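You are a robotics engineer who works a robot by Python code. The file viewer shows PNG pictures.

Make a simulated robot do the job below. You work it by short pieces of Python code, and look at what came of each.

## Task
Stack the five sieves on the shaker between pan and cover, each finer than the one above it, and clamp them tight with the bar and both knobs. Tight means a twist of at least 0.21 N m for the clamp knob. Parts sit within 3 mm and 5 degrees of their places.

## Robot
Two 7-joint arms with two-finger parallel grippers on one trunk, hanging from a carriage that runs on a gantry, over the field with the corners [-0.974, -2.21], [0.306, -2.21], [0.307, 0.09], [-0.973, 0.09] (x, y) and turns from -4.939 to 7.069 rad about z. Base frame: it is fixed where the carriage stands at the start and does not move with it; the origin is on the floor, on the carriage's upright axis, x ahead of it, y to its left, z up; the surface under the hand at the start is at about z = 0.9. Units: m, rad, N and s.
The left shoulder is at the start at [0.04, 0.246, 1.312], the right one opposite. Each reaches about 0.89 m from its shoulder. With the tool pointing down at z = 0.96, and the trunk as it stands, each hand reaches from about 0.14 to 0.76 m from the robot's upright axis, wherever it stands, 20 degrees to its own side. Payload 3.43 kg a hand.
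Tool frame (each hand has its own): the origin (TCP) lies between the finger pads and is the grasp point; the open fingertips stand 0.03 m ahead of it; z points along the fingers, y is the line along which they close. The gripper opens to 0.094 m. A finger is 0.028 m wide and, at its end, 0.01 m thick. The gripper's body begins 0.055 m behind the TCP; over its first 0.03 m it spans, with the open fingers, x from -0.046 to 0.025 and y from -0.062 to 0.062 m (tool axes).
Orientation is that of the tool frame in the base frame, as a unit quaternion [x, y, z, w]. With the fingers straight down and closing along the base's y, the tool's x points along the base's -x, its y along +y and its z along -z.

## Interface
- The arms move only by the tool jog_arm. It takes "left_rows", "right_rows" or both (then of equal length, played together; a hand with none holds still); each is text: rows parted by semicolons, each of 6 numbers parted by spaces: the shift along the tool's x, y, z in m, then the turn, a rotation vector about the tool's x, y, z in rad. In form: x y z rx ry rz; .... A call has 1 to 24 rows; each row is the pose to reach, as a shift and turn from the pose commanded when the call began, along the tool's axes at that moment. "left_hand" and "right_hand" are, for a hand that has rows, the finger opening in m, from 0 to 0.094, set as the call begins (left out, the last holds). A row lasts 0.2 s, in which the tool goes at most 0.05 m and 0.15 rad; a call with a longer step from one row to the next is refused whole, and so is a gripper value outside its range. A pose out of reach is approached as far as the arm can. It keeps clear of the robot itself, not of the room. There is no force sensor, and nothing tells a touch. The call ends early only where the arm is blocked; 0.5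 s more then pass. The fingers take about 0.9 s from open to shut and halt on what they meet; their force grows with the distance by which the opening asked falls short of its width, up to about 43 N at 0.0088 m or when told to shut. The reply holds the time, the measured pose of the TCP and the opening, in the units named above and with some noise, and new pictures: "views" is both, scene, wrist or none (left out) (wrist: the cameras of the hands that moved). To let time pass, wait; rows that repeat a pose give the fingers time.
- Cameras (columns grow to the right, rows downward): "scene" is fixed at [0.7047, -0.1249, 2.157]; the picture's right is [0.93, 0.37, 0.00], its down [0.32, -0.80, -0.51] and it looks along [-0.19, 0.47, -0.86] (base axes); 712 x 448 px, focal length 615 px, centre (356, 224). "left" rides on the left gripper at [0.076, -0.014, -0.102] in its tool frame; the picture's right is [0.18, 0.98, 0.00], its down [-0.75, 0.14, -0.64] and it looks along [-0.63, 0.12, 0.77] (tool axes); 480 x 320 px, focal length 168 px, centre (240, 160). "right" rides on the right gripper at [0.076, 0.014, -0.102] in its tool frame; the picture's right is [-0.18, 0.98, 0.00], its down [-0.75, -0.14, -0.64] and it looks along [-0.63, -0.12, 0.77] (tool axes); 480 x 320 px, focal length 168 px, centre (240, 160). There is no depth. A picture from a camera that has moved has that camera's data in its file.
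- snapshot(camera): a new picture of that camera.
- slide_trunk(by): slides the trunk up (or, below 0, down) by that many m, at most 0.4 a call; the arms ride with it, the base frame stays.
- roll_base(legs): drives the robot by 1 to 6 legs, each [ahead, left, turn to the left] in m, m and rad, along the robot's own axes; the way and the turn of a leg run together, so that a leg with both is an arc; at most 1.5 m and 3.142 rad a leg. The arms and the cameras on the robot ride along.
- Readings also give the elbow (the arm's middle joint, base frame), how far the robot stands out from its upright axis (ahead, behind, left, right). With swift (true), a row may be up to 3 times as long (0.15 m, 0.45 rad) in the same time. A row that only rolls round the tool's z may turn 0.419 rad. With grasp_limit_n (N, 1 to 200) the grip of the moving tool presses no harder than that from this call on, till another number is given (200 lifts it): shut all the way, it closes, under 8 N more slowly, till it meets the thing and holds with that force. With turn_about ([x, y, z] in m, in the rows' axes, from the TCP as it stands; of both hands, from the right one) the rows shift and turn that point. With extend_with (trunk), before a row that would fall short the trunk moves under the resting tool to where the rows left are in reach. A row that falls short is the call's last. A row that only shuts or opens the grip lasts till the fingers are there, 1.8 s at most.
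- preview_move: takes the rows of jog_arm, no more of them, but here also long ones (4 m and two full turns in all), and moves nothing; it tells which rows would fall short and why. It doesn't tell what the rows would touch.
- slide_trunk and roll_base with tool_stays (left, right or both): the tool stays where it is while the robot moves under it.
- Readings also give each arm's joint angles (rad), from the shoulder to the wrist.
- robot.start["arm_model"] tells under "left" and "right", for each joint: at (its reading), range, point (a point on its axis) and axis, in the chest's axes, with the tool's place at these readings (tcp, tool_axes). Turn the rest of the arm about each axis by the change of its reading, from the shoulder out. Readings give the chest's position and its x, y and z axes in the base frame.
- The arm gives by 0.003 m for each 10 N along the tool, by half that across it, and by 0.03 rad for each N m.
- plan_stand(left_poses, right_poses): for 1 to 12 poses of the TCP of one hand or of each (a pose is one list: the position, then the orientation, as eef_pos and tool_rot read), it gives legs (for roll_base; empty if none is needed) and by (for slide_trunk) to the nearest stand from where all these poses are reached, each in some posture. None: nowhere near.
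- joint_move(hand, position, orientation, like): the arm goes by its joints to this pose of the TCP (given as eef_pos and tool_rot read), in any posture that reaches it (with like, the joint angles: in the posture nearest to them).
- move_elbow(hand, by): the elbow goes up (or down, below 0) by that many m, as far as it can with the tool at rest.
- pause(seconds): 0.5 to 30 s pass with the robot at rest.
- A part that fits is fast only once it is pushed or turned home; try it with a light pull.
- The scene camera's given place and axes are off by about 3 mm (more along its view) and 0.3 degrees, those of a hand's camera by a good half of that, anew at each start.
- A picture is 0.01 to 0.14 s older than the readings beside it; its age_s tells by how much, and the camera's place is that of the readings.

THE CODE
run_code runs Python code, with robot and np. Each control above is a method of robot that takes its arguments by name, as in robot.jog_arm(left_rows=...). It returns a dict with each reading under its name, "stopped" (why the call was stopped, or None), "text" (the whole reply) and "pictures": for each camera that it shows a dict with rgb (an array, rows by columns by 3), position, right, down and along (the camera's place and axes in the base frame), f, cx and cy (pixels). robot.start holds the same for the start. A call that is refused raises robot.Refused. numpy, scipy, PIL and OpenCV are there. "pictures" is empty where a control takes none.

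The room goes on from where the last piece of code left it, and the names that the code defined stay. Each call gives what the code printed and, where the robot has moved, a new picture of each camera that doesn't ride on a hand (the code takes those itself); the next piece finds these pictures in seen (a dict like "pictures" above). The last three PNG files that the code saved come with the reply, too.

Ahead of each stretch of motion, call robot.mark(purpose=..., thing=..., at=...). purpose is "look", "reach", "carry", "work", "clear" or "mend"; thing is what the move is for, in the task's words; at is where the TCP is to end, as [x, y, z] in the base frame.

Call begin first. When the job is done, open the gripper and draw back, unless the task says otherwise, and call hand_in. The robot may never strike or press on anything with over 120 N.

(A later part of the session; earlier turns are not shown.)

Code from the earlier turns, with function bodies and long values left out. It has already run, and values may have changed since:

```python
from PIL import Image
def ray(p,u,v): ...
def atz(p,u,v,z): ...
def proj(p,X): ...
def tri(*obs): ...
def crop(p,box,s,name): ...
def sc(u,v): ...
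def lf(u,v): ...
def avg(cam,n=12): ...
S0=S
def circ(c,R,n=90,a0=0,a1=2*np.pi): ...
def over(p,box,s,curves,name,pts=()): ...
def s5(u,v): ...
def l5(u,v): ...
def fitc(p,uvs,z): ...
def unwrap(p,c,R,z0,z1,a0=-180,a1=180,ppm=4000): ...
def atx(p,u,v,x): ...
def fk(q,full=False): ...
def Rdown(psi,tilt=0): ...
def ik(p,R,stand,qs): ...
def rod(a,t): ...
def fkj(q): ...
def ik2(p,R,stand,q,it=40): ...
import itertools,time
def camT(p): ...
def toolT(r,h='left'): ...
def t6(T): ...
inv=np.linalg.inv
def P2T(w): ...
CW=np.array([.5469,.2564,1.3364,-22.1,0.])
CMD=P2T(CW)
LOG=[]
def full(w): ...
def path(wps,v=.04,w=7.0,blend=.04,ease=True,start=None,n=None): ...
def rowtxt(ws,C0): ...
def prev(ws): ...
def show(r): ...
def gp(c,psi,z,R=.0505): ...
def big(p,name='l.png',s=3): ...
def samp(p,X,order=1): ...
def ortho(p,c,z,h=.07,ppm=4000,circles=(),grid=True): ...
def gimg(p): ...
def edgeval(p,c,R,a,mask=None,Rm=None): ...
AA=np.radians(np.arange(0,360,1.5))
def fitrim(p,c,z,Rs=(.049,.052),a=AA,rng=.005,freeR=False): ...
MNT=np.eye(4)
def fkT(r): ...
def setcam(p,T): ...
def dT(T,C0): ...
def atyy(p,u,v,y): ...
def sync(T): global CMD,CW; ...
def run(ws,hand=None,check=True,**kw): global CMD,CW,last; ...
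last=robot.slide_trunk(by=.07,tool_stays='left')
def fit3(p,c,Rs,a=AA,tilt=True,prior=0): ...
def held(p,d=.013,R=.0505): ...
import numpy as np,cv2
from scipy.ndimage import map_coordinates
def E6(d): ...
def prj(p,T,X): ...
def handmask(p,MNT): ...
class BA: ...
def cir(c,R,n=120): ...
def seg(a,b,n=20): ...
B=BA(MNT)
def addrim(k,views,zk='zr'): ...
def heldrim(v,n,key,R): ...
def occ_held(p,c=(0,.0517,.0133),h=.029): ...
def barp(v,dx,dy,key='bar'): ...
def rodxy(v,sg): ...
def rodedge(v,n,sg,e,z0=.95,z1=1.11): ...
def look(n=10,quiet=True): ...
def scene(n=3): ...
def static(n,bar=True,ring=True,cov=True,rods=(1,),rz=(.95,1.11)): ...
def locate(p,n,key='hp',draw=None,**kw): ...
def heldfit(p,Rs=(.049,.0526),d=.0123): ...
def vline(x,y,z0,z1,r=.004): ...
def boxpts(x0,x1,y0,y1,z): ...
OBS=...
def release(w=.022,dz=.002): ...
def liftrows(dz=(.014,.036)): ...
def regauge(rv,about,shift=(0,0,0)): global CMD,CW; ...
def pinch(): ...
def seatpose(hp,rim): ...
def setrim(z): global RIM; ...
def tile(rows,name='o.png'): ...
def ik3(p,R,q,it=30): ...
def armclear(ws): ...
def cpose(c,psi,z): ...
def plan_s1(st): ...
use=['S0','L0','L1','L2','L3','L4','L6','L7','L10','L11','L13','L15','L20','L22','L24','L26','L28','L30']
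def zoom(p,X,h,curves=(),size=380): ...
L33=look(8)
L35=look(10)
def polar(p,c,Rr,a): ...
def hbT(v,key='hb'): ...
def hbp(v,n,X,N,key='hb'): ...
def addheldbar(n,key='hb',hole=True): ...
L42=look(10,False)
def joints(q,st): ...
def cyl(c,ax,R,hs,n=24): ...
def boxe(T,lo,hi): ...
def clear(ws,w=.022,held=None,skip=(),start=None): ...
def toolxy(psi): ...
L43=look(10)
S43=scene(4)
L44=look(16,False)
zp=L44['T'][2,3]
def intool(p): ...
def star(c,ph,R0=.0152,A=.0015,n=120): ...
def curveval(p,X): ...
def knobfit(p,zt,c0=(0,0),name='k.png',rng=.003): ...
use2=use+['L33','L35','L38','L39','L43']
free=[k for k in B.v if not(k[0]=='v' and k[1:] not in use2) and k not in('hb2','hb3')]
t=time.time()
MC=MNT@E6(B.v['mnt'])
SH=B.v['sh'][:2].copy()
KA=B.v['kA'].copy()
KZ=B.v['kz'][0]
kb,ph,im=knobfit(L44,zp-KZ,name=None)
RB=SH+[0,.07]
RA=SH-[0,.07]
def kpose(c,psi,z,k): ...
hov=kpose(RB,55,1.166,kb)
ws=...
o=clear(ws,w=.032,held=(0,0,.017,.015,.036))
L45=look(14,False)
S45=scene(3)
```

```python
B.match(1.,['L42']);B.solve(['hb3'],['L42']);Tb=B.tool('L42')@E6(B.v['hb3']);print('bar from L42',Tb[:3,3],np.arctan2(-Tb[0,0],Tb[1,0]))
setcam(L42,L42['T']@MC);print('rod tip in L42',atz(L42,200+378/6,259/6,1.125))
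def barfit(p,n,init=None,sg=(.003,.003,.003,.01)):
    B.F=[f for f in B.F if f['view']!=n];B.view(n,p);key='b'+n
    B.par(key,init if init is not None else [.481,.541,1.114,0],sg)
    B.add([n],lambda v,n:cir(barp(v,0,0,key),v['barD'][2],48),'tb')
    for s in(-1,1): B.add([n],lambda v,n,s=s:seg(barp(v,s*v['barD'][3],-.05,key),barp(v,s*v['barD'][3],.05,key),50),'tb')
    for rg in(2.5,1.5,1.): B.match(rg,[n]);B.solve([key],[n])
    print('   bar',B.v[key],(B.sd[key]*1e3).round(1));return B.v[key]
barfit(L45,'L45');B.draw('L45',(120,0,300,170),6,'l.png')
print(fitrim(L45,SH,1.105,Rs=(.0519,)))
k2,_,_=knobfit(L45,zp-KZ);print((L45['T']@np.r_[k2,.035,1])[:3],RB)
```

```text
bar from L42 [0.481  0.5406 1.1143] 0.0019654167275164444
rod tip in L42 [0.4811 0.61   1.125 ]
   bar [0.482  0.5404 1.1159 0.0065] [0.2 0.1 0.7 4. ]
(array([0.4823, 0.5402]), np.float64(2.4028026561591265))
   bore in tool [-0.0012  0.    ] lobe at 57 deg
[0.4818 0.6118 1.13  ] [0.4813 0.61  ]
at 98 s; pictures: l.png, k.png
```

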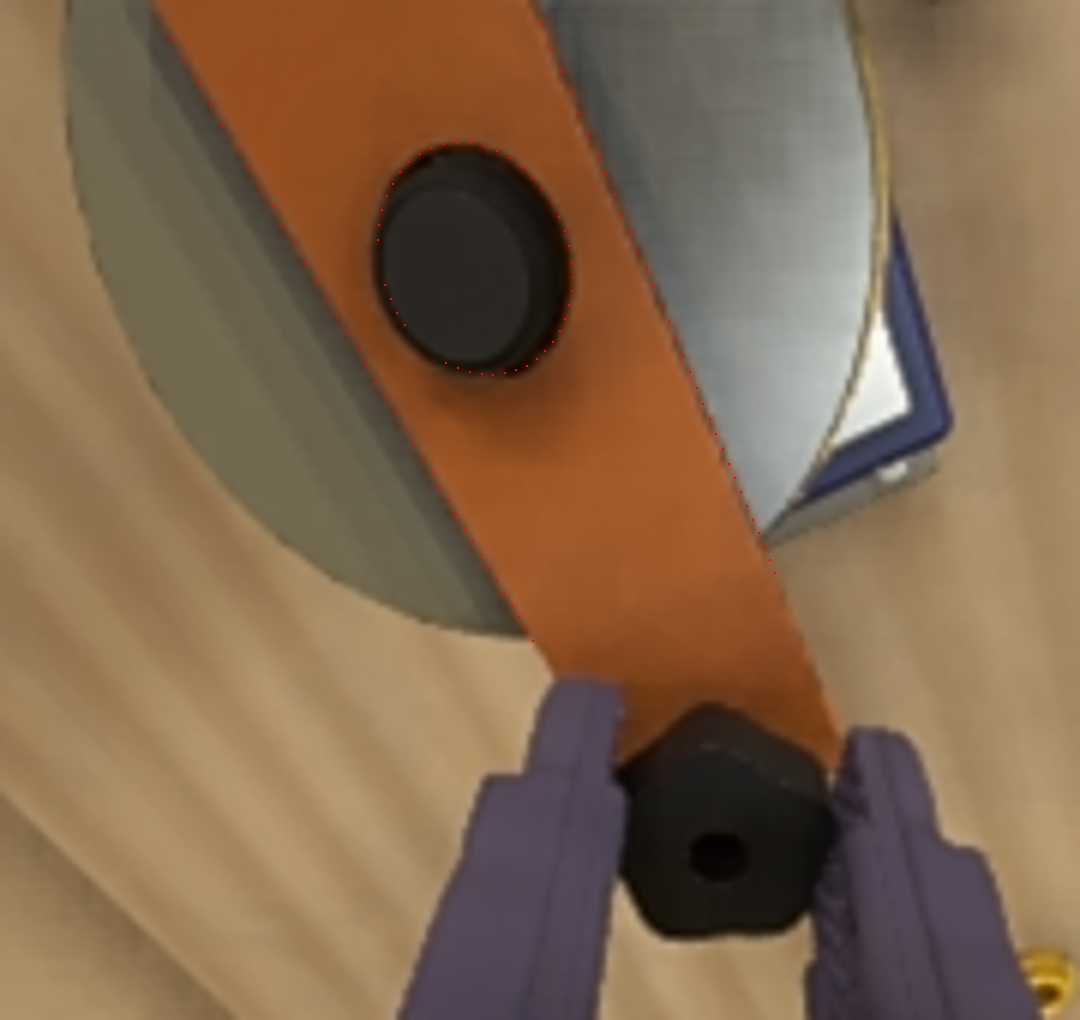

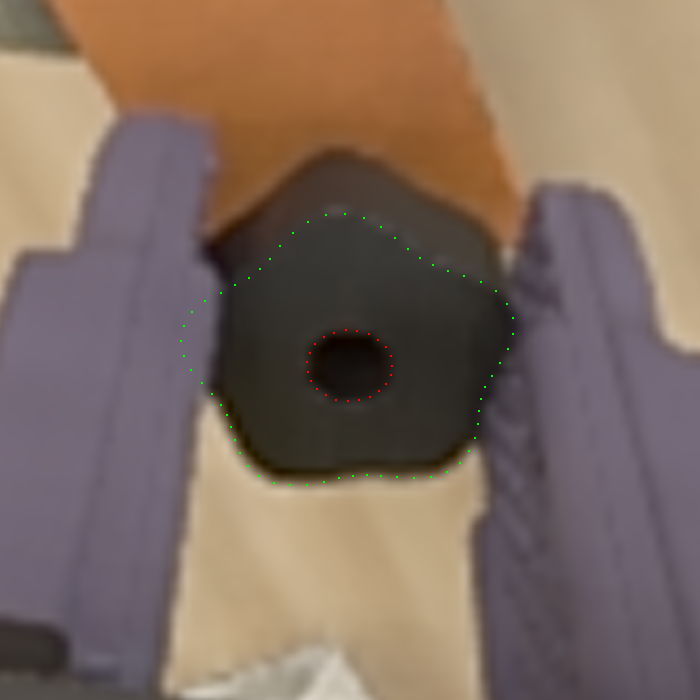

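```python
a=CW+[-.0002,-.0012,0,0,0];run([a+[0,0,-.0015,0,0],a+[0,0,-.0035,0,0]],check=False)
L46=look(8,False);barfit(L46,'L46');kp=(L46['T']@np.r_[kb,.035,1])[:3];print(kp,RB)
```

```text
t 98.7 cmd [ 0.4805  0.608   1.1625 55.      0.    ] err mm [-1.   2.1 -1.1] mrad [ 3. -1. -1.] w 0.0315 q [0.834, 2.169, -1.194, 1.768, -1.234, 0.33, 2.648] chest 1.3828 stopped None
   src [-1.   2.1 -1.1  2.7 -0.9 -1.3]
   src [-1.   1.  -1.4 -0.6  0.6 -1.8]
   src [ 0.2  1.2 -0.9  0.8 -1.7 -1.9]
   tcp [0.4799 0.6094 1.1614] off [-0.6  1.5 -1.1  0.9 -0.7 -1.7]
   bar [0.4807 0.5399 1.1153 0.0058] [0.2 0.1 0.6 4. ]
[0.4805 0.6103 1.1264] [0.4813 0.61  ]
at 99 s; pictures: scene
```

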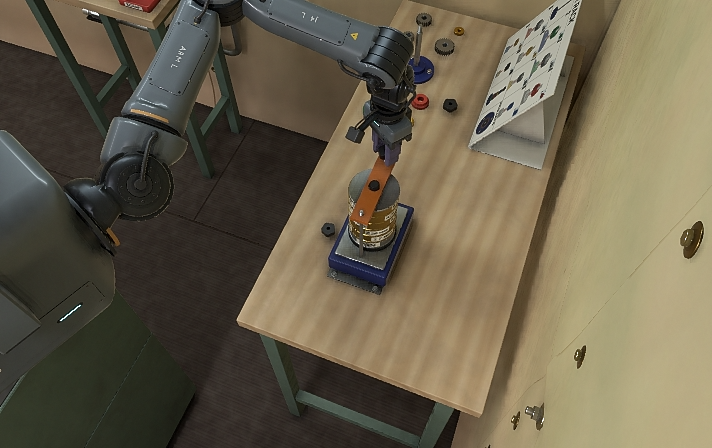

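```python
a=CW+[0,-.0007,0,0,0];run([a+[0,0,-.002,0,0],a+[0,0,-.005,0,0],a+[0,0,-.007,0,0]],check=False)
L47=look(8,False);barfit(L47,'L47');k2,ph,_=knobfit(L47,zp-KZ);print((L47['T']@np.r_[k2,.0355,1])[:3],RB)
S47=scene(3);crop(S47,(350,120,420,190),12,'s.png')
```

```text
t 99.8 cmd [ 0.4805  0.6073  1.1555 55.      0.    ] err mm [0.6 1.  0.2] mrad [ 4. -7. -1.] w 0.0316 q [0.841, 2.168, -1.21, 1.777, -1.218, 0.316, 2.658] chest 1.3828 stopped None
   src [ 0.6  1.   0.2  3.7 -7.1 -1.3]
   src [-1.   1.2  0.6  4.2 -4.6  0.3]
   src [ 0.3  0.5  2.1  4.3 -6.1 -2.4]
   tcp [0.4805 0.6082 1.1565] off [-0.   0.9  1.   4.1 -5.9 -1.1]
   bar [0.4819 0.5399 1.1147 0.0048] [0.2 0.1 0.6 4.4]
   bore in tool [-0.0012 -0.0002] lobe at 57 deg
[0.4816 0.6092 1.121 ] [0.4813 0.61  ]
at 100 s; pictures: scene, k.png, s.png
```

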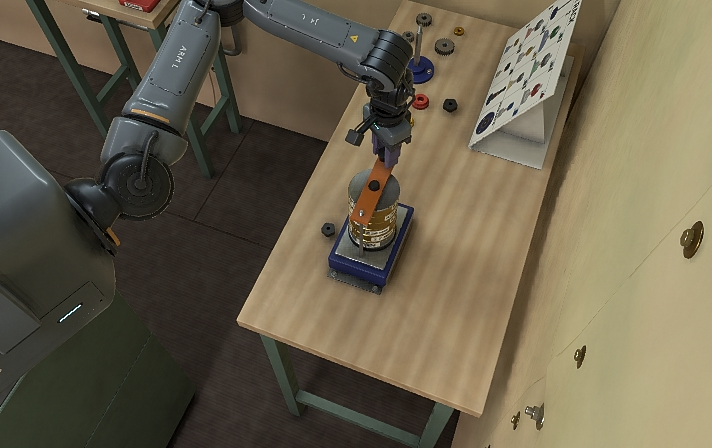

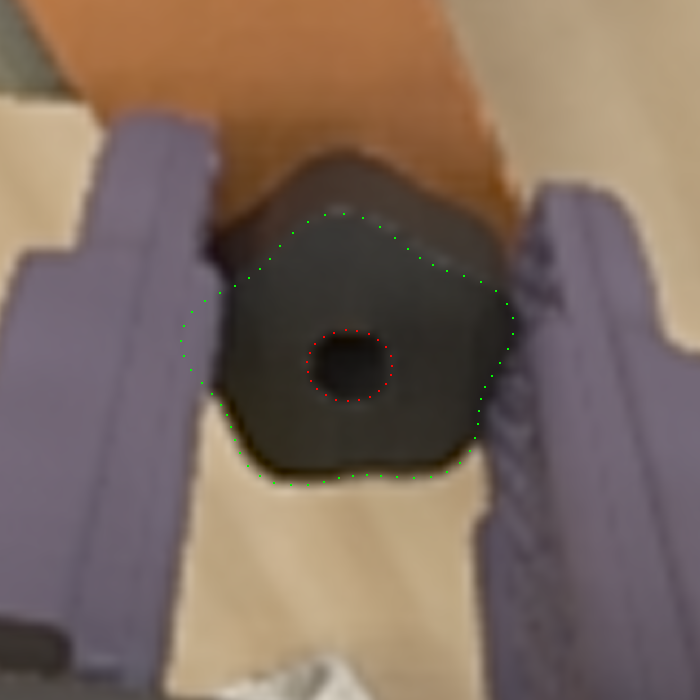

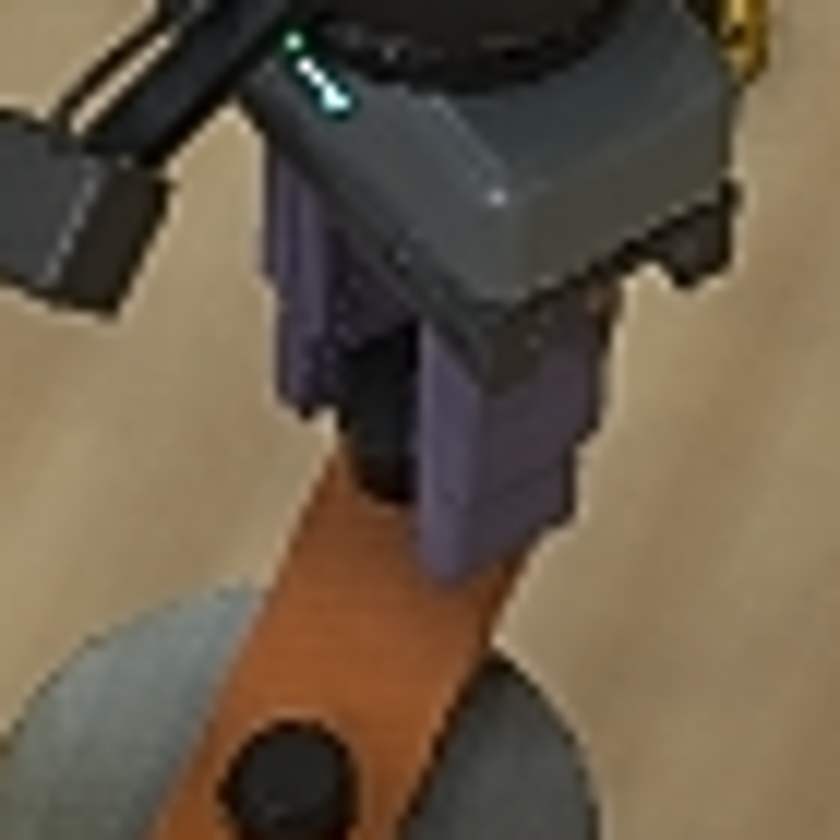

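```python
def twist(deg,k=(0,0),step=21.,hand=None,ramp=True,**kw):
    # clockwise from above for deg>0; the point k (tool frame) stays where it is
    global CW,CMD,last
    n=int(np.ceil(abs(deg)/step+(.9 if ramp else 0)));wt=np.ones(n)
    if ramp and n>2: wt[0]=wt[-1]=.55
    an=np.radians(np.cumsum(wt)/wt.sum()*deg)
    a=dict(left_rows=';'.join('0 0 0 0 0 %.5f'%x for x in an),**kw)
    if np.any(k): a['turn_about']=[float(k[0]),float(k[1]),0.]
    if hand is not None: a['left_hand']=float(hand)
    r=robot.jog_arm(**a);last=r
    tx,ty=toolxy(CW[3]);c=CW[:2]+k[0]*tx+k[1]*ty
    CW=kpose(c,CW[3]-deg,CW[2],k);CMD=P2T(CW);show(r);LOG.append((CW.copy(),r))
    if r['stopped'] or 'out of reach' in r['text']: print(r['text']);raise RuntimeError('stopped')
def state(name='k.png',c0=None):
    p=look(8);k2,ph,im=knobfit(p,zp-KZ,c0=kb if c0 is None else c0,name=name);print('   knob bottom',(p['T']@np.r_[k2,.0355,1])[:3],'rise',round(p['T'][2,3]-zp,4));return p,k2,ph,im
kb=np.array([-.0012,-.0001])
robot.mark(purpose='work',thing='far clamp knob',at=[float(RB[0]),float(RB[1]),1.149])
run([CW+[.0004,.0004,-.002,0,0]],check=False)
p=look(4)
twist(150,kb)
L48,k2,ph,im=state();big(L48)
```

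```text
t 100.4 cmd [ 0.4809  0.6077  1.1535 55.      0.    ] err mm [-0.   0.4  0.5] mrad [ 3. -5. -1.] w 0.0315 q [0.84, 2.162, -1.215, 1.773, -1.215, 0.316, 2.656] chest 1.3828 stopped None
   tcp [0.481  0.6088 1.154 ] off [ 0.1  1.1  0.5  1.7 -3.4 -1.9]
t 102.6 cmd [  0.4819   0.6098   1.1535 -95.       0.    ] err mm [ 0.8  0.3 -0.3] mrad [-4.  2. -7.] w 0.0315 q [0.415, 2.278, -1.159, 1.815, -0.82, 0.483, 0.183] chest 1.3828 stopped None
   tcp [0.4814 0.6105 1.1532] off [-0.5  0.7 -0.3 -3.1  1.8 -5.6]
   bore in tool [-0.0012 -0.0001] lobe at 57 deg
   knob bottom [0.4811 0.6092 1.1177] rise 0.2392
at 103 s; pictures: scene, k.png, l.png
```

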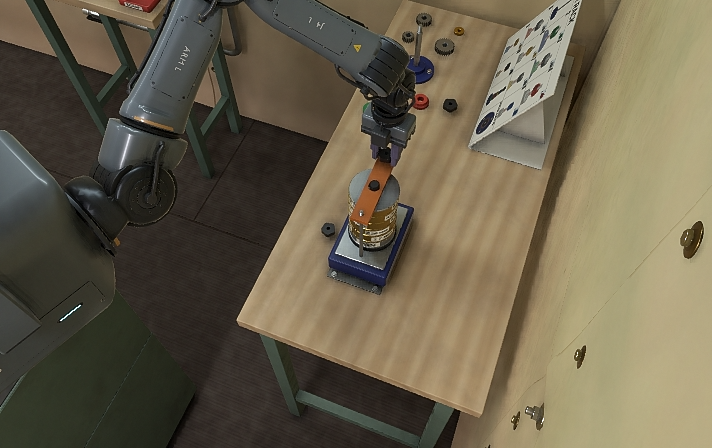

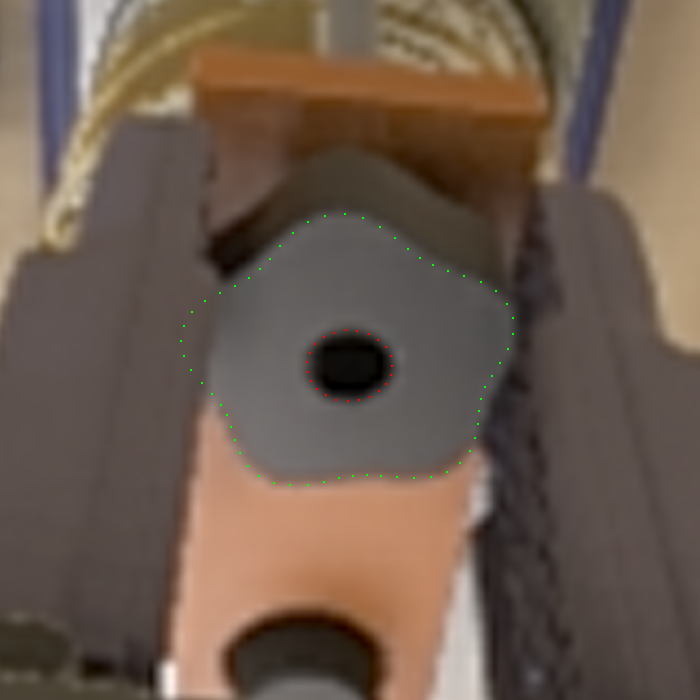

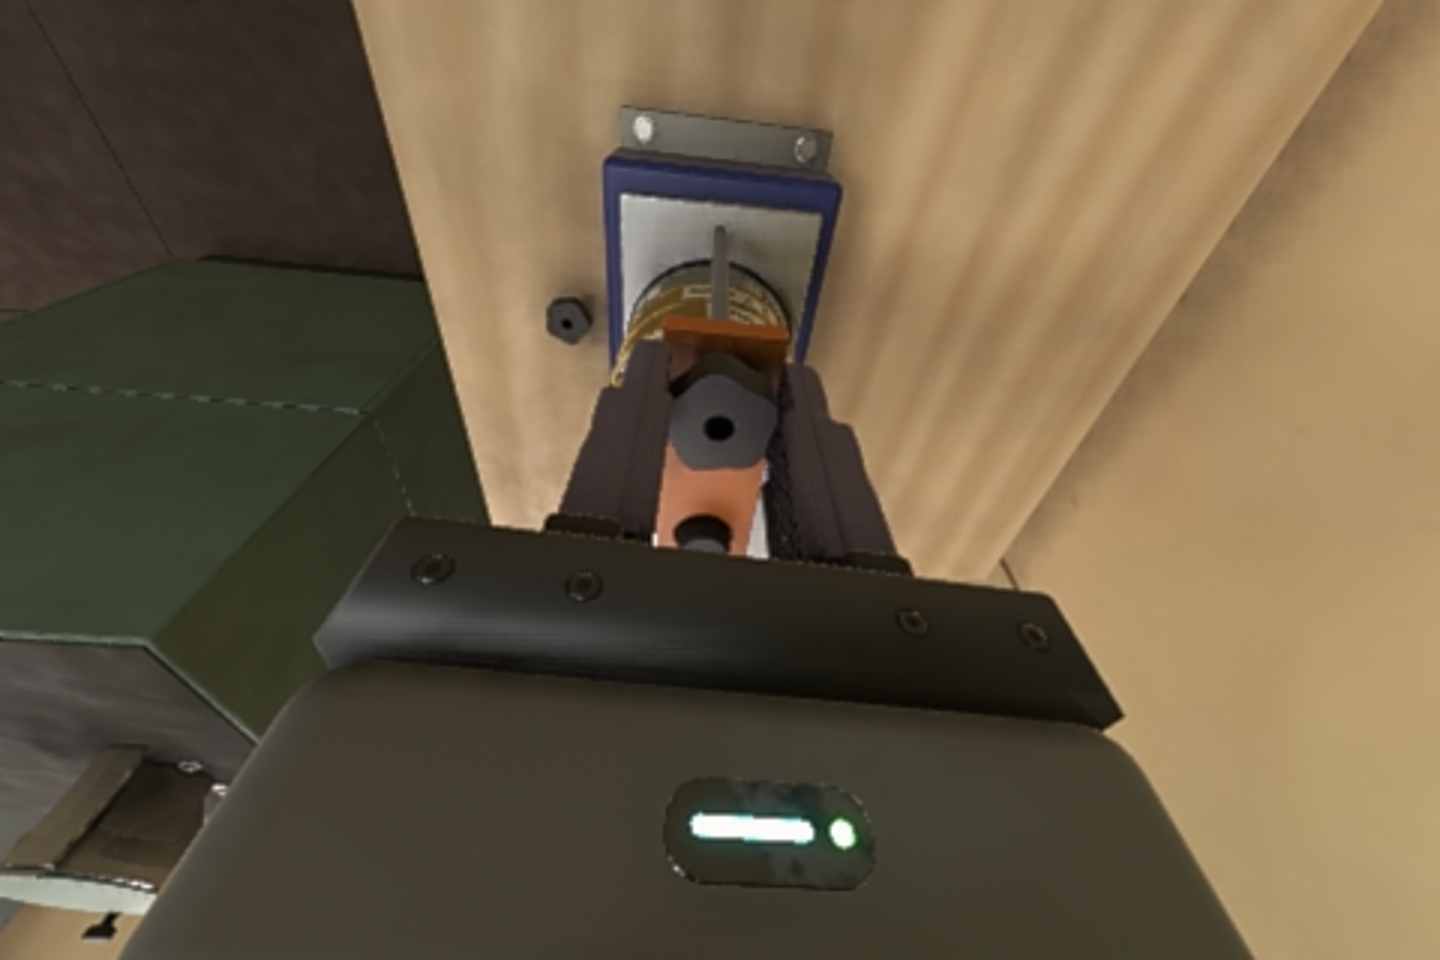

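```python
run([CW+[0,-.0002,-.002,0,0],CW+[0,-.0002,-.0035,0,0]],check=False)
p=look(4);print(p['T'][2,3]-zp)
twist(160,kb)
L49,k2,ph,im=state();print(last['text'])
```

```text
t 103.0 cmd [  0.4819   0.6096   1.15   -95.       0.    ] err mm [0.8 0.5 3.1] mrad [-4.  2. -7.] w 0.0315 q [0.417, 2.278, -1.161, 1.817, -0.82, 0.482, 0.183] chest 1.3829 stopped None
   tcp [0.4812 0.6104 1.153 ] off [-0.7  0.8  3.  -3.4  1.8 -5.9]
0.23903685743963832
t 105.2 cmd [   0.4819    0.6072    1.15   -255.        0.    ] err mm [0.  1.8 3.5] mrad [ 3.  0. -2.] w 0.0315 q [-0.082, 2.449, -1.203, 1.869, -0.187, 0.579, -2.314] chest 1.3828 stopped None
   tcp [0.4815 0.6089 1.1535] off [-0.4  1.6  3.5  3.6 -0.1 -1.3]
   bore in tool [-0.0013 -0.    ] lobe at 58 deg
   knob bottom [0.4812 0.6103 1.118 ] rise 0.2395
time_s: 105.2
left_eef_pos: [0.4819, 0.609, 1.1535]
left_tool_rot: [0.793, -0.61, -0.001, -0.001]
left_gripper_width: 0.0315
left_joint angles: [-0.082, 2.449, -1.203, 1.869, -0.187, 0.579, -2.314]
left_elbow: [0.3182, 0.4471, 1.6221]
right_eef_pos: [0.4313, -0.5254, 1.3537]
right_tool_rot: [0.192, 0.981, 0.0, 0.0]
right_gripper_width: 0.094
right_joint angles: [2.318, -0.215, 2.101, 1.332, 1.454, 0.782, -2.534]
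right_elbow: [0.2716, -0.27, 1.5992]
left joints allow a turn about the tool's z of: [0.873, -5.76]
trunk travel left (down, up): [-0.535, 0.246]
robot x, y, heading: [0.0681, 0.0224, -0.386]
stands out: [0.595, 0.094, 0.744, 0.468]
chest position: [0.0707, 0.025, 1.3828]
chest axes: [[0.9264, -0.3766, 0.0], [0.3766, 0.9264, 0.0006], [-0.0002, -0.0006, 1.0]]
at 105 s; pictures: scene, k.png
```

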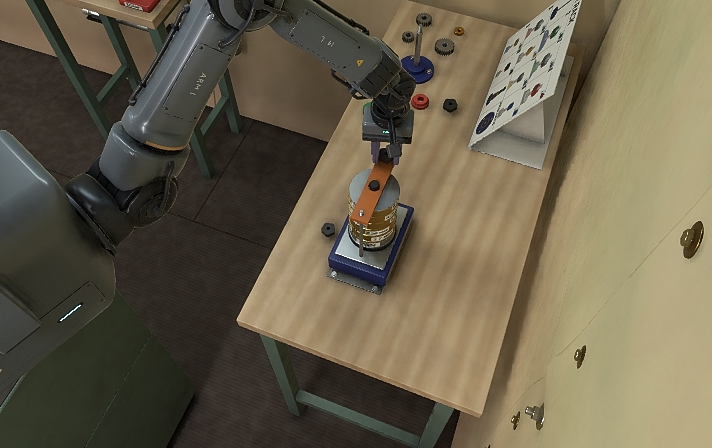

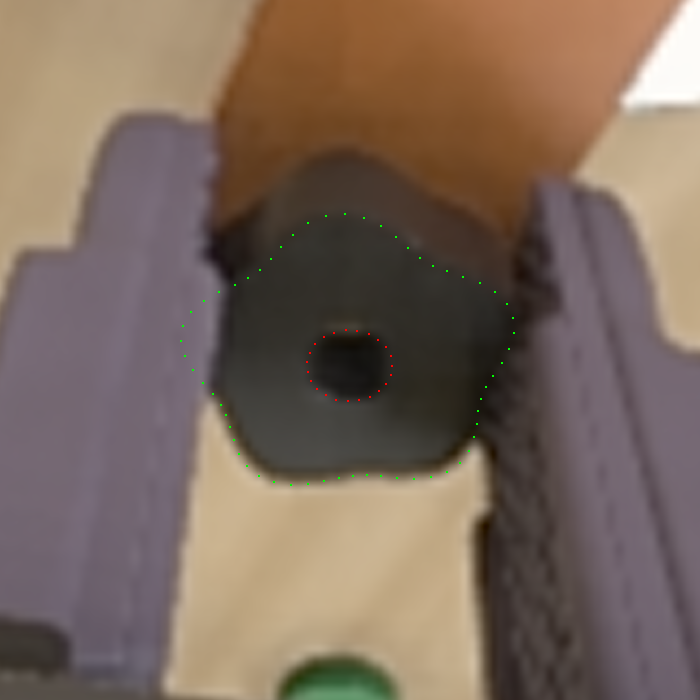

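```python
def knobbar(p,n):
    # knob top above the bar top, from one picture
    b=barfit(p,n);q=dict(p);best=None
    for z in np.arange(1.128,1.144,.0005):
        v=edgeval(q,[RB[0],RB[1],z],.0041,AA).mean()
        if best is None or v>best[0]: best=(v,z)
    return b,best
st=np.r_[RB+[0,-.0008],1.1535,CW[3],0]
run([st,st],hand=.044,check=False)
if last['left_gripper_width']<.04: run([st])
L50=look(8);x,s=fitrim(L50,RB,1.138,Rs=(.0041,),rng=.004);print('released',x)
assert np.linalg.norm(x-RB)<.003
twist(-324,step=23.5)
L51=look(10,False);barfit(L51,'L51');k2,ph,im=knobfit(L51,L51['T'][2,3]-1.138);print((L51['T']@np.r_[k2,L51['T'][2,3]-1.138,1])[:3]);print(last["left joints allow a turn about the tool's z of"])
S51=scene(3);crop(S51,(350,120,420,190),12,'s.png')
```

```text
t 106.3 cmd [   0.4813    0.6092    1.1535 -255.        0.    ] err mm [ 0.   1.2 -1.3] mrad [1. 2. 2.] w 0.0435 q [-0.08, 2.449, -1.208, 1.866, -0.185, 0.583, -2.314] chest 1.3828 stopped None
   tcp [0.4814 0.6104 1.1532] off [ 0.1  1.1 -0.3  2.1 -0.2  1.7]
released [0.4817 0.6103]
t 109.7 cmd [ 0.4813  0.6092  1.1535 69.      0.    ] err mm [-0.1  0.8 -1.5] mrad [-1.  2.  7.] w 0.0435 q [0.88, 2.149, -1.222, 1.759, -1.251, 0.3, 2.894] chest 1.3828 stopped None
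   src [-0.1  0.8 -1.5 -1.1  1.6  6.7]
   src [-0.4  0.6  0.1  2.  -1.4  8.3]
   src [ 0.4 -0.8 -0.7 -0.9  1.4  6.3]
   tcp [0.4813 0.6094 1.1528] off [-0.   0.2 -0.7 -0.   0.5  7.1]
   bar [0.4824 0.5402 1.1137 0.0015] [0.1 0.1 0.5 3.4]
   bore in tool [-0.0004 -0.0008] lobe at 22 deg
[0.4821 0.6095 1.138 ]
[6.283, -0.175]
at 110 s; pictures: scene, k.png, s.png
```

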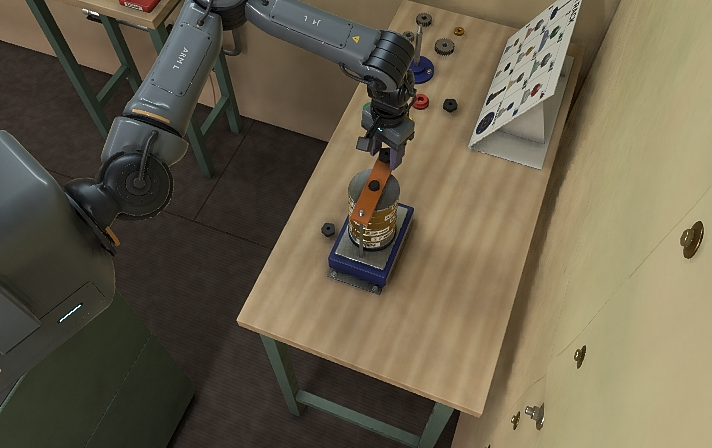

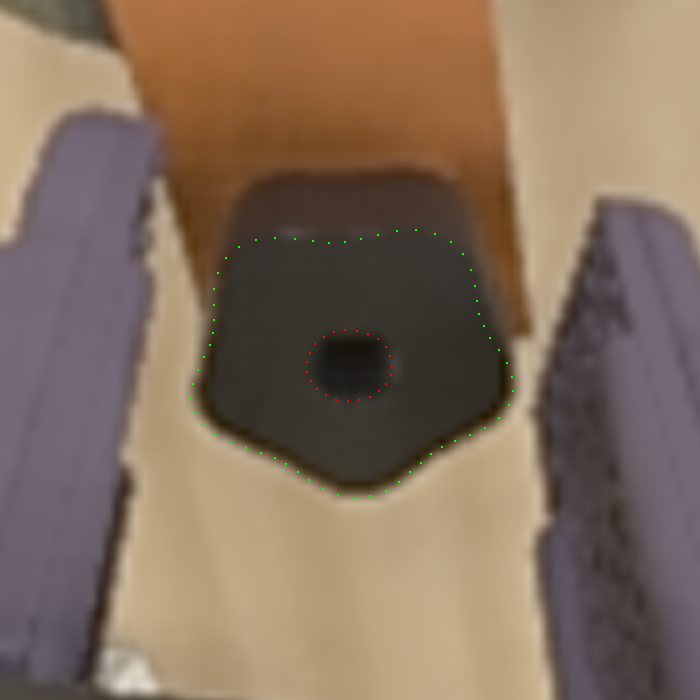

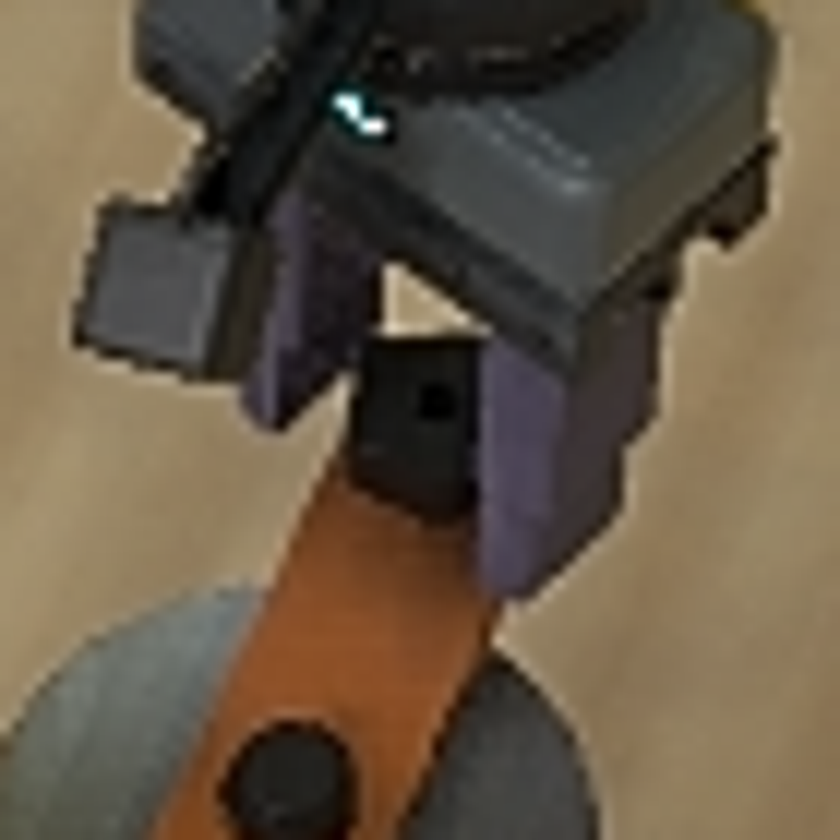

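```python
def grip(w=.0275,push=.003):
    run([CW],hand=w)
    if last['left_gripper_width']>.034: run([CW])
    p=look(6);k2,ph,_=knobfit(p,.0154,name=None);print('   z',p['T'][2,3])
    if push: run([CW+[0,0,-push,0,0]],check=False)
    return p,k2,ph
p0,k0,ph0=grip()
twist(338,step=23.5)
L52=look(10,False);k2,ph,im=knobfit(L52,.0154);print('z',L52['T'][2,3],last["left joints allow a turn about the tool's z of"])
barfit(L52,'L52');big(L52)
```

```text
t 110.5 cmd [ 0.4813  0.6092  1.1535 69.      0.    ] err mm [ 0.5  0.7 -1.5] mrad [0. 0. 4.] w 0.0317 q [0.878, 2.149, -1.222, 1.759, -1.251, 0.302, 2.894] chest 1.3828 stopped None
   tcp [0.4815 0.6098 1.1531] off [ 0.2  0.5 -0.4  0.1 -0.3  6. ]
   bore in tool [-0.0006  0.0001] lobe at 22 deg
   z 1.1531408326888863
t 110.9 cmd [ 0.4813  0.6092  1.1505 69.      0.    ] err mm [0.5 0.7 1.5] mrad [2. 1. 8.] w 0.0317 q [0.878, 2.147, -1.223, 1.759, -1.251, 0.302, 2.894] chest 1.383 stopped None
t 114.5 cmd [   0.4813    0.6092    1.1505 -269.        0.    ] err mm [0.2 0.9 1.9] mrad [-1.  1.  5.] w 0.032 q [-0.122, 2.457, -1.215, 1.866, -0.127, 0.585, -2.527] chest 1.3828 stopped None
   src [ 0.2  0.9  1.9 -1.4  1.4  5.2]
   src [-0.2  0.1  1.3  0.8  0.8  6.9]
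   src [ 0.9 -0.3  0.9 -1.5  0.6  4.9]
   tcp [0.4816 0.6094 1.1519] off [ 0.3  0.2  1.4 -0.7  1.   5.7]
   bore in tool [-0.0009  0.0005] lobe at 22 deg
z 1.1518752301550281 [0.698, -5.934]
   bar [ 0.4812  0.5409  1.1126 -0.0108] [0.1 0.1 0.5 3. ]
at 114 s; pictures: scene, k.png, l.png
```

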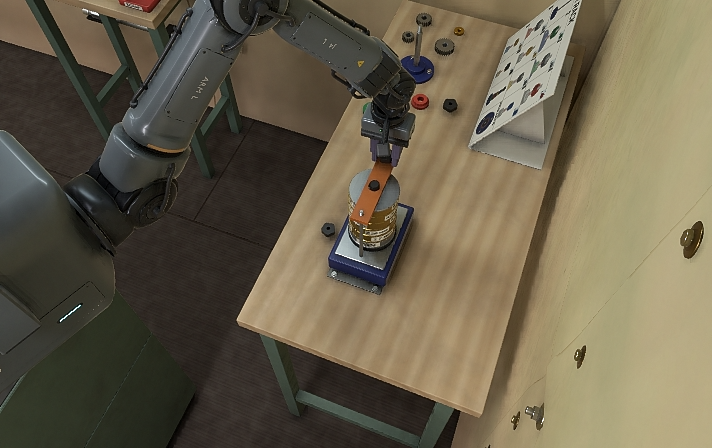

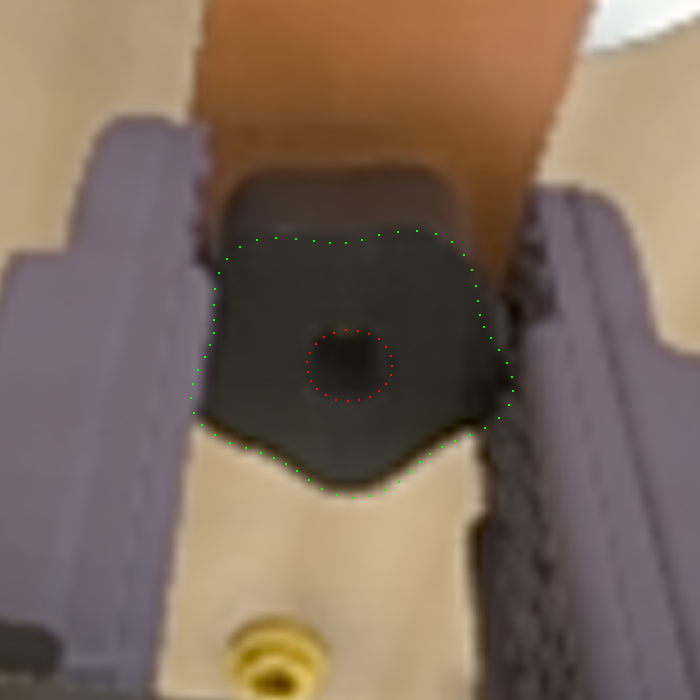

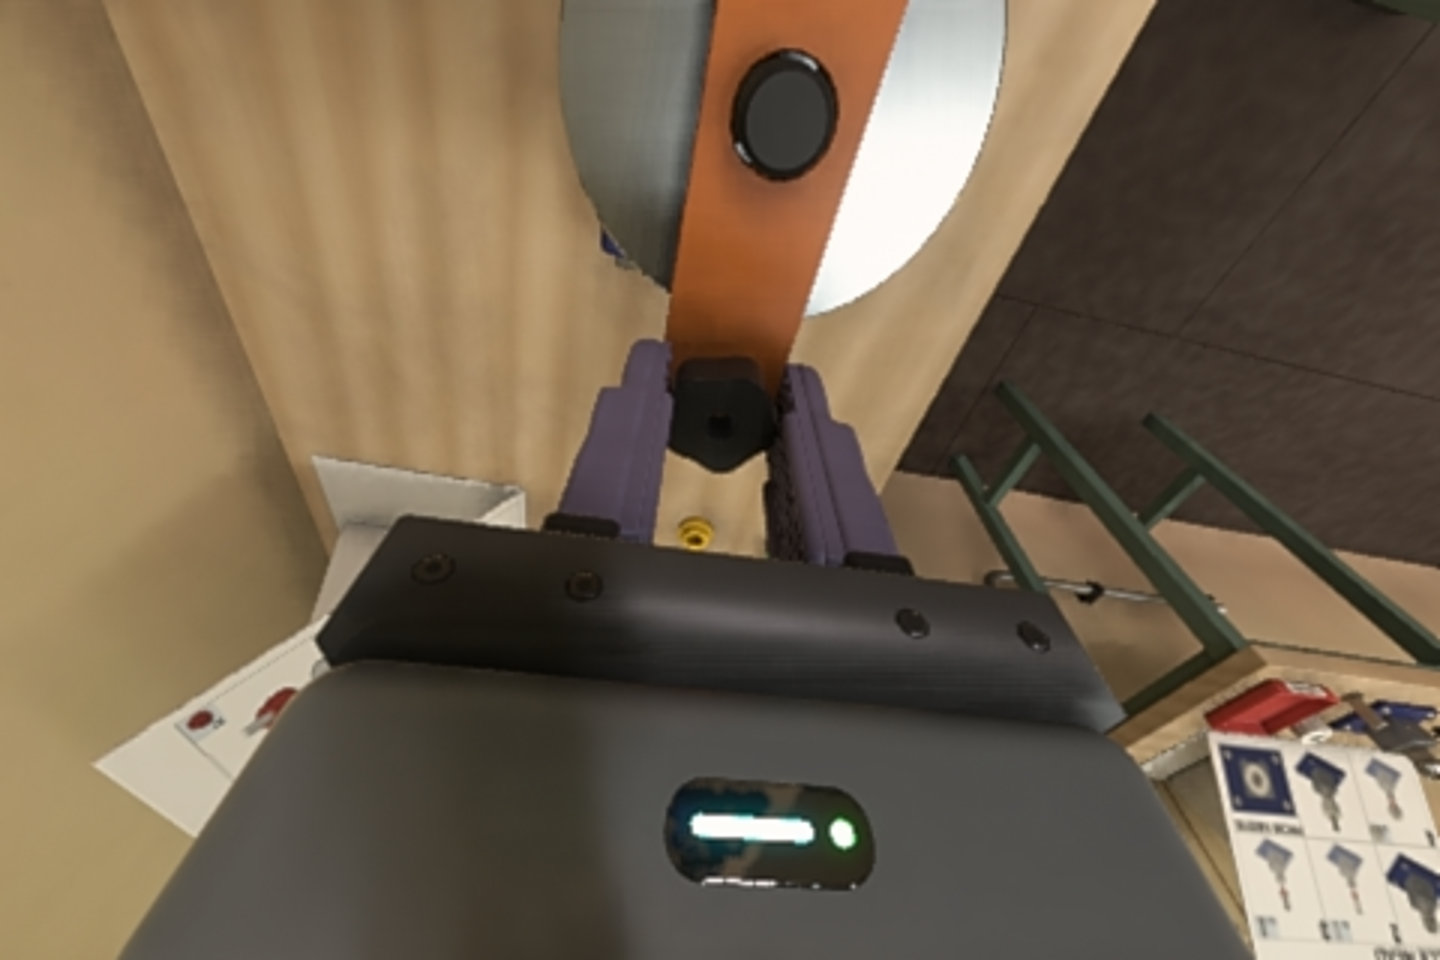

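```python
def cycle(deg=338,w=.0275,dz=-.0006,back=338):
    z=L_last['T'][2,3]+dz
    st=np.r_[CW[:2],z,CW[3],0];run([st],hand=.042,check=False)
    if last['left_gripper_width']<.038: run([st])
    twist(-back,step=23.5)
    run([CW],hand=w)
    if last['left_gripper_width']>.034: run([CW])
    p=look(8);k0,ph0,im0=knobfit(p,.0154,name=None)
    twist(deg,step=23.5)
    q=look(10);k1,ph1,im1=knobfit(q,.0154,name=None);tile([[im0,im1]],'k.png')
    print('advance mm',round((p['T'][2,3]-q['T'][2,3])*1e3,2),'slip mod 72',round(np.degrees(ph0-ph1))%72);return p,q
L_last=L52
p53,L_last=cycle();L53=L_last;barfit(L53,'L53')
```

```text
t 115.2 cmd [   0.4813    0.6092    1.1513 -269.        0.    ] err mm [0.1 0.1 1.1] mrad [-1.  1.  5.] w 0.0418 q [-0.122, 2.454, -1.216, 1.864, -0.127, 0.585, -2.529] chest 1.3827 stopped None
t 118.8 cmd [ 0.4813  0.6092  1.1513 69.      0.    ] err mm [ 0.1 -0.9 -0.5] mrad [4. 1. 4.] w 0.0418 q [0.883, 2.147, -1.229, 1.761, -1.248, 0.293, 2.894] chest 1.3828 stopped None
t 120.0 cmd [ 0.4813  0.6092  1.1513 69.      0.    ] err mm [ 0.6 -1.  -0.5] mrad [ 3. -1.  4.] w 0.0309 q [0.883, 2.147, -1.23, 1.761, -1.246, 0.295, 2.894] chest 1.3828 stopped None
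   tcp [0.4816 0.6089 1.1512] off [ 0.3 -0.3 -0.1  2.3 -0.8  4.5]
   bore in tool [-0.0012  0.0003] lobe at 3 deg
t 123.6 cmd [   0.4813    0.6092    1.1513 -269.        0.    ] err mm [-0.2 -0.3 -1.4] mrad [-1. -1.  5.] w 0.0308 q [-0.119, 2.45, -1.215, 1.864, -0.129, 0.581, -2.532] chest 1.3827 stopped None
   tcp [0.4816 0.6099 1.1496] off [ 0.3  0.7 -1.7 -2.2 -1.8  3.8]
   bore in tool [-0.0013 -0.0002] lobe at 71 deg
advance mm 1.57 slip mod 72 4
   bar [ 0.4816  0.5404  1.1123 -0.0079] [0.1 0.1 0.5 2.9]
at 124 s; pictures: scene, k.png
```

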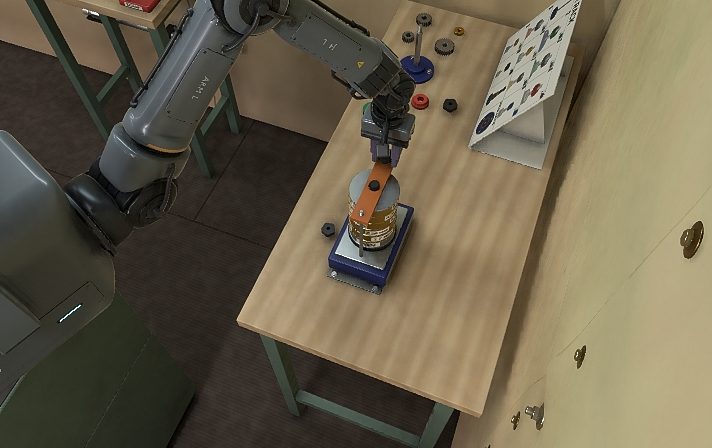

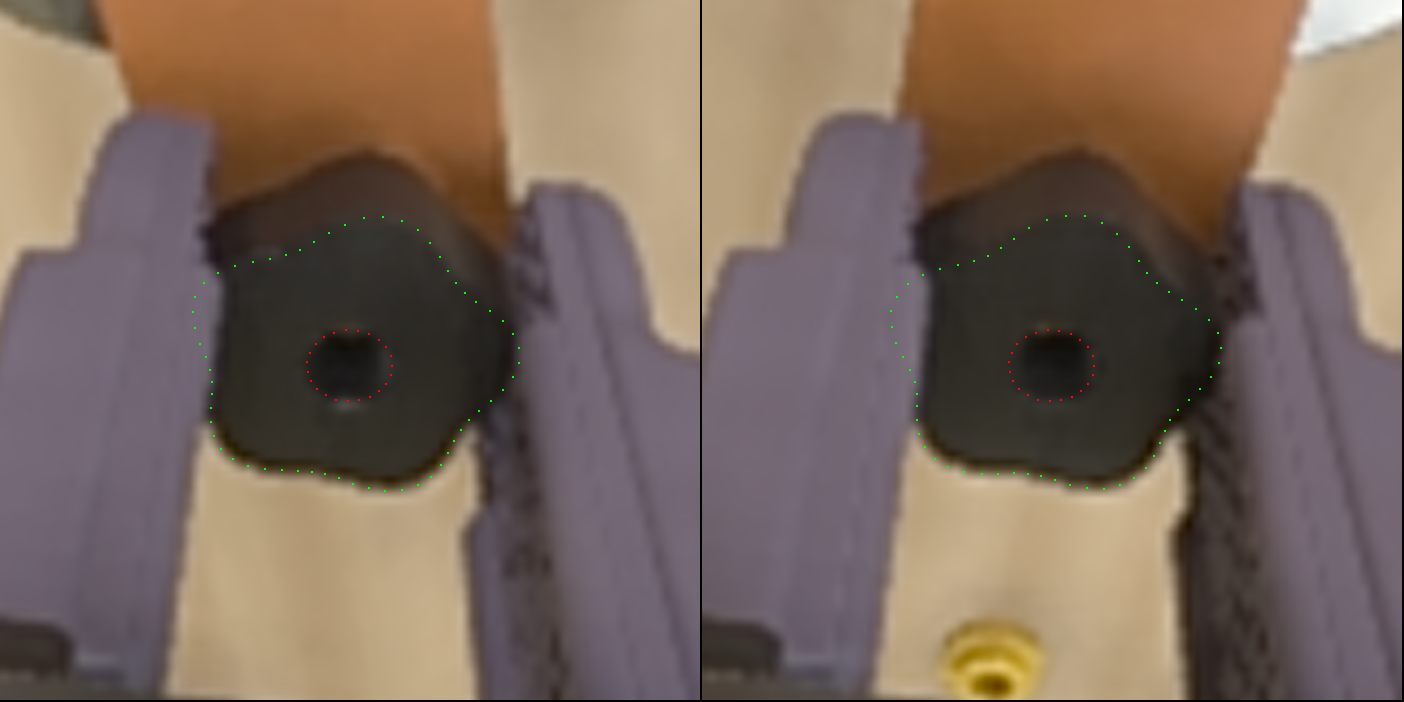

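```python
p54,L_last=cycle();L54=L_last;barfit(L54,'L54')
S54=scene(3);crop(S54,(340,120,430,240),8,'s.png')
```

```text
t 124.3 cmd [   0.4813    0.6092    1.149  -269.        0.    ] err mm [-0.2  1.1 -0.1] mrad [-1. -1.  5.] w 0.0418 q [-0.119, 2.449, -1.215, 1.864, -0.129, 0.579, -2.532] chest 1.3828 stopped None
t 127.9 cmd [ 0.4813  0.6092  1.149  69.      0.    ] err mm [-0.5  0.4 -0.3] mrad [-3. -2.  4.] w 0.0418 q [0.887, 2.145, -1.239, 1.756, -1.239, 0.297, 2.889] chest 1.3828 stopped None
t 128.9 cmd [ 0.4813  0.6092  1.149  69.      0.    ] err mm [-0.9  0.7 -0.8] mrad [-3. -2.  1.] w 0.0319 q [0.887, 2.143, -1.239, 1.756, -1.237, 0.297, 2.887] chest 1.3828 stopped None
   tcp [0.4818 0.61   1.1482] off [ 0.5  0.7 -0.8 -3.3 -4.1  1.6]
   bore in tool [-0.0012  0.0007] lobe at 53 deg
t 132.5 cmd [   0.4813    0.6092    1.149  -269.        0.    ] err mm [-0.3  0.8 -2.2] mrad [ 0. -3. -3.] w 0.0319 q [-0.12, 2.445, -1.218, 1.864, -0.124, 0.574, -2.539] chest 1.3827 stopped None
   tcp [0.4813 0.6102 1.147 ] off [-0.   1.  -2.   0.  -3.4 -3.4]
   bore in tool [-0.0015  0.0005] lobe at 51 deg
advance mm 1.14 slip mod 72 2
   bar [ 0.4806  0.5409  1.1126 -0.0147] [0.1 0.1 0.4 2.9]
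at 132 s; pictures: scene, k.png, s.png
```

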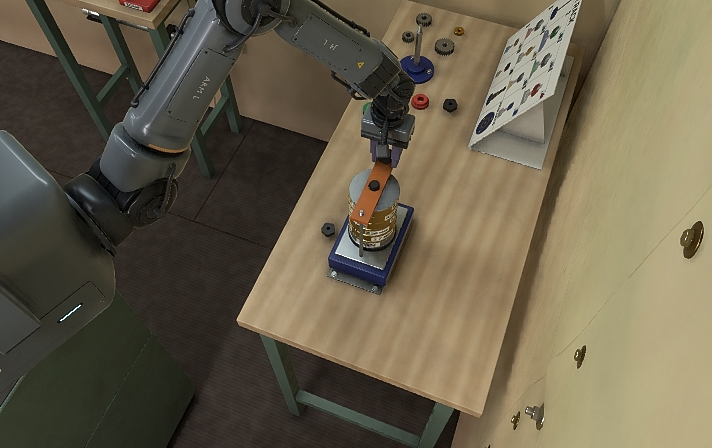

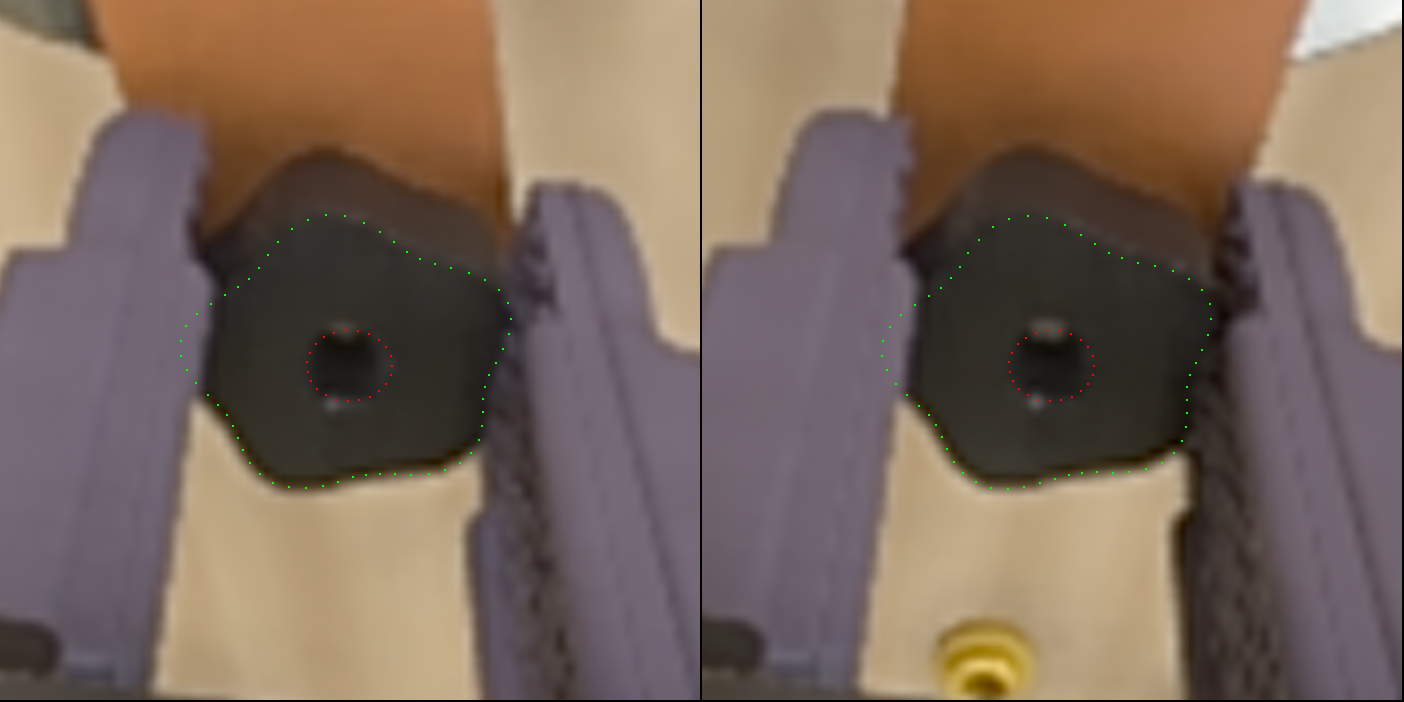

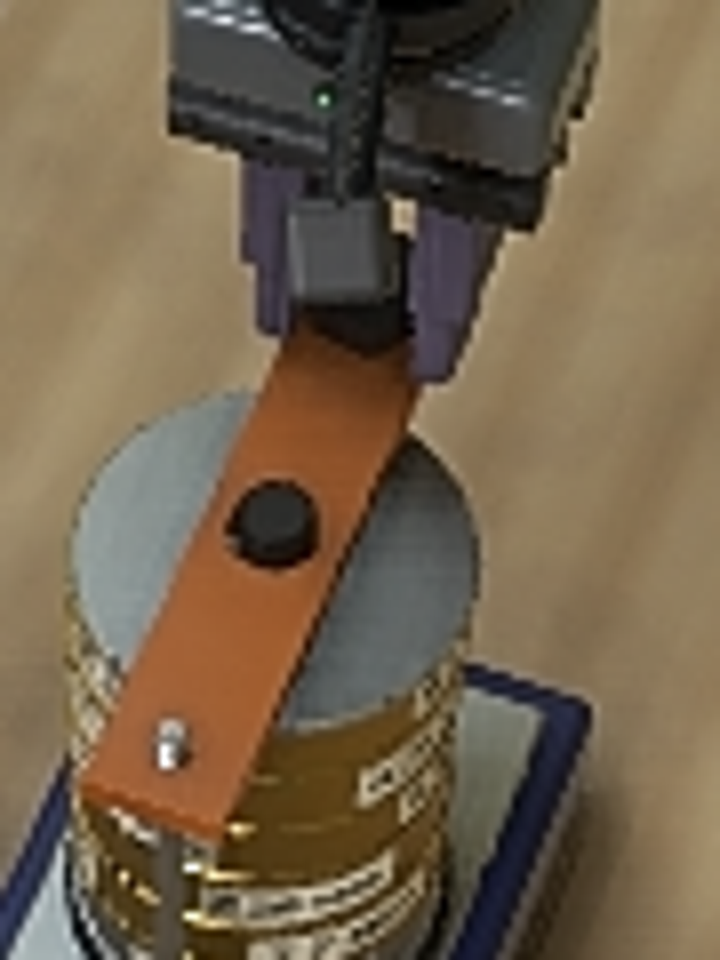

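```python
def rowtxt(ws,C0):
    out=[]
    for w in ws:
        d=t6(inv(C0)@P2T(w));rz=-np.radians(full(w)[3]-CW[3])
        if abs(rz)>2.5: d[3:]=[0,0,rz]
        out.append(' '.join('%.5f'%x for x in d))
    return ';'.join(out)
OBS['knobB']=vline(*RB,1.114,1.135,.017)
g=kpose(KA,11,.915,(-.007,0))
st=np.r_[CW[:2],1.1475,CW[3],0];lr=[st+[0,0,.012,0,0],st+[0,0,.03,10,0]]
ws=lr+list(path([[.44,.60,1.187,-185],[.385,.575,1.17,-95],[.358,.545,1.085,-10],[.362,.527,1.0,11],g+[0,0,.035,0,0],g],v=.035,w=22,blend=[.02,.03,.03,.03,.015],start=lr[-1]))
print(np.array(ws));o=clear(ws[2:],w=.044,start=ws[1],skip=('kA',));print(o['stack'],prev(ws))
tile([[zoom(p,np.r_[RA+[0,.01],1.113],.04,size=450) for p in(S43,S47,S54)]])
```

```text
[[   0.4813    0.6092    1.1595 -269.        0.    ]
 [   0.4813    0.6092    1.1775 -259.        0.    ]
 [   0.4758    0.608     1.1788 -249.1878    0.    ]
 [   0.4649    0.6055    1.1813 -229.5633    0.    ]
 [   0.4528    0.6029    1.1841 -207.9763    0.    ]
 [   0.4406    0.5998    1.186  -186.3894    0.    ]
 [   0.4277    0.5944    1.1832 -164.8025    0.    ]
 [   0.4145    0.5884    1.1791 -143.2156    0.    ]
 [   0.4013    0.5824    1.175  -121.6286    0.    ]
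 [   0.3888    0.5762    1.1689 -100.0417    0.    ]
 [   0.3798    0.5692    1.1534  -78.4548    0.    ]
 [   0.3729    0.5615    1.1319  -56.8678    0.    ]
 [   0.366     0.5539    1.1103  -35.2809    0.    ]
 [   0.36      0.5456    1.0842  -13.9331    0.    ]
 [   0.3596    0.5378    1.0508   -1.5582    0.    ]
 [   0.3613    0.5309    1.0172    6.4606    0.    ]
 [   0.3648    0.5268    0.9833   10.7954    0.    ]
 [   0.3694    0.5261    0.9493   11.        0.    ]
 [   0.37      0.526     0.9264   11.        0.    ]
 [   0.37      0.526     0.915    11.        0.    ]]
   clear: {'rodB': (21, 'tip'), 'shaker': (21, 'fing'), 'stack': (9, 'wrist'), 'knobB': (12, 'tip')}
(np.float64(0.009885649873745038), 'wrist', array([ 0.37 ,  0.526,  0.926, 11.   ])) every row is in reach
at 132 s; pictures: scene, o.png
```

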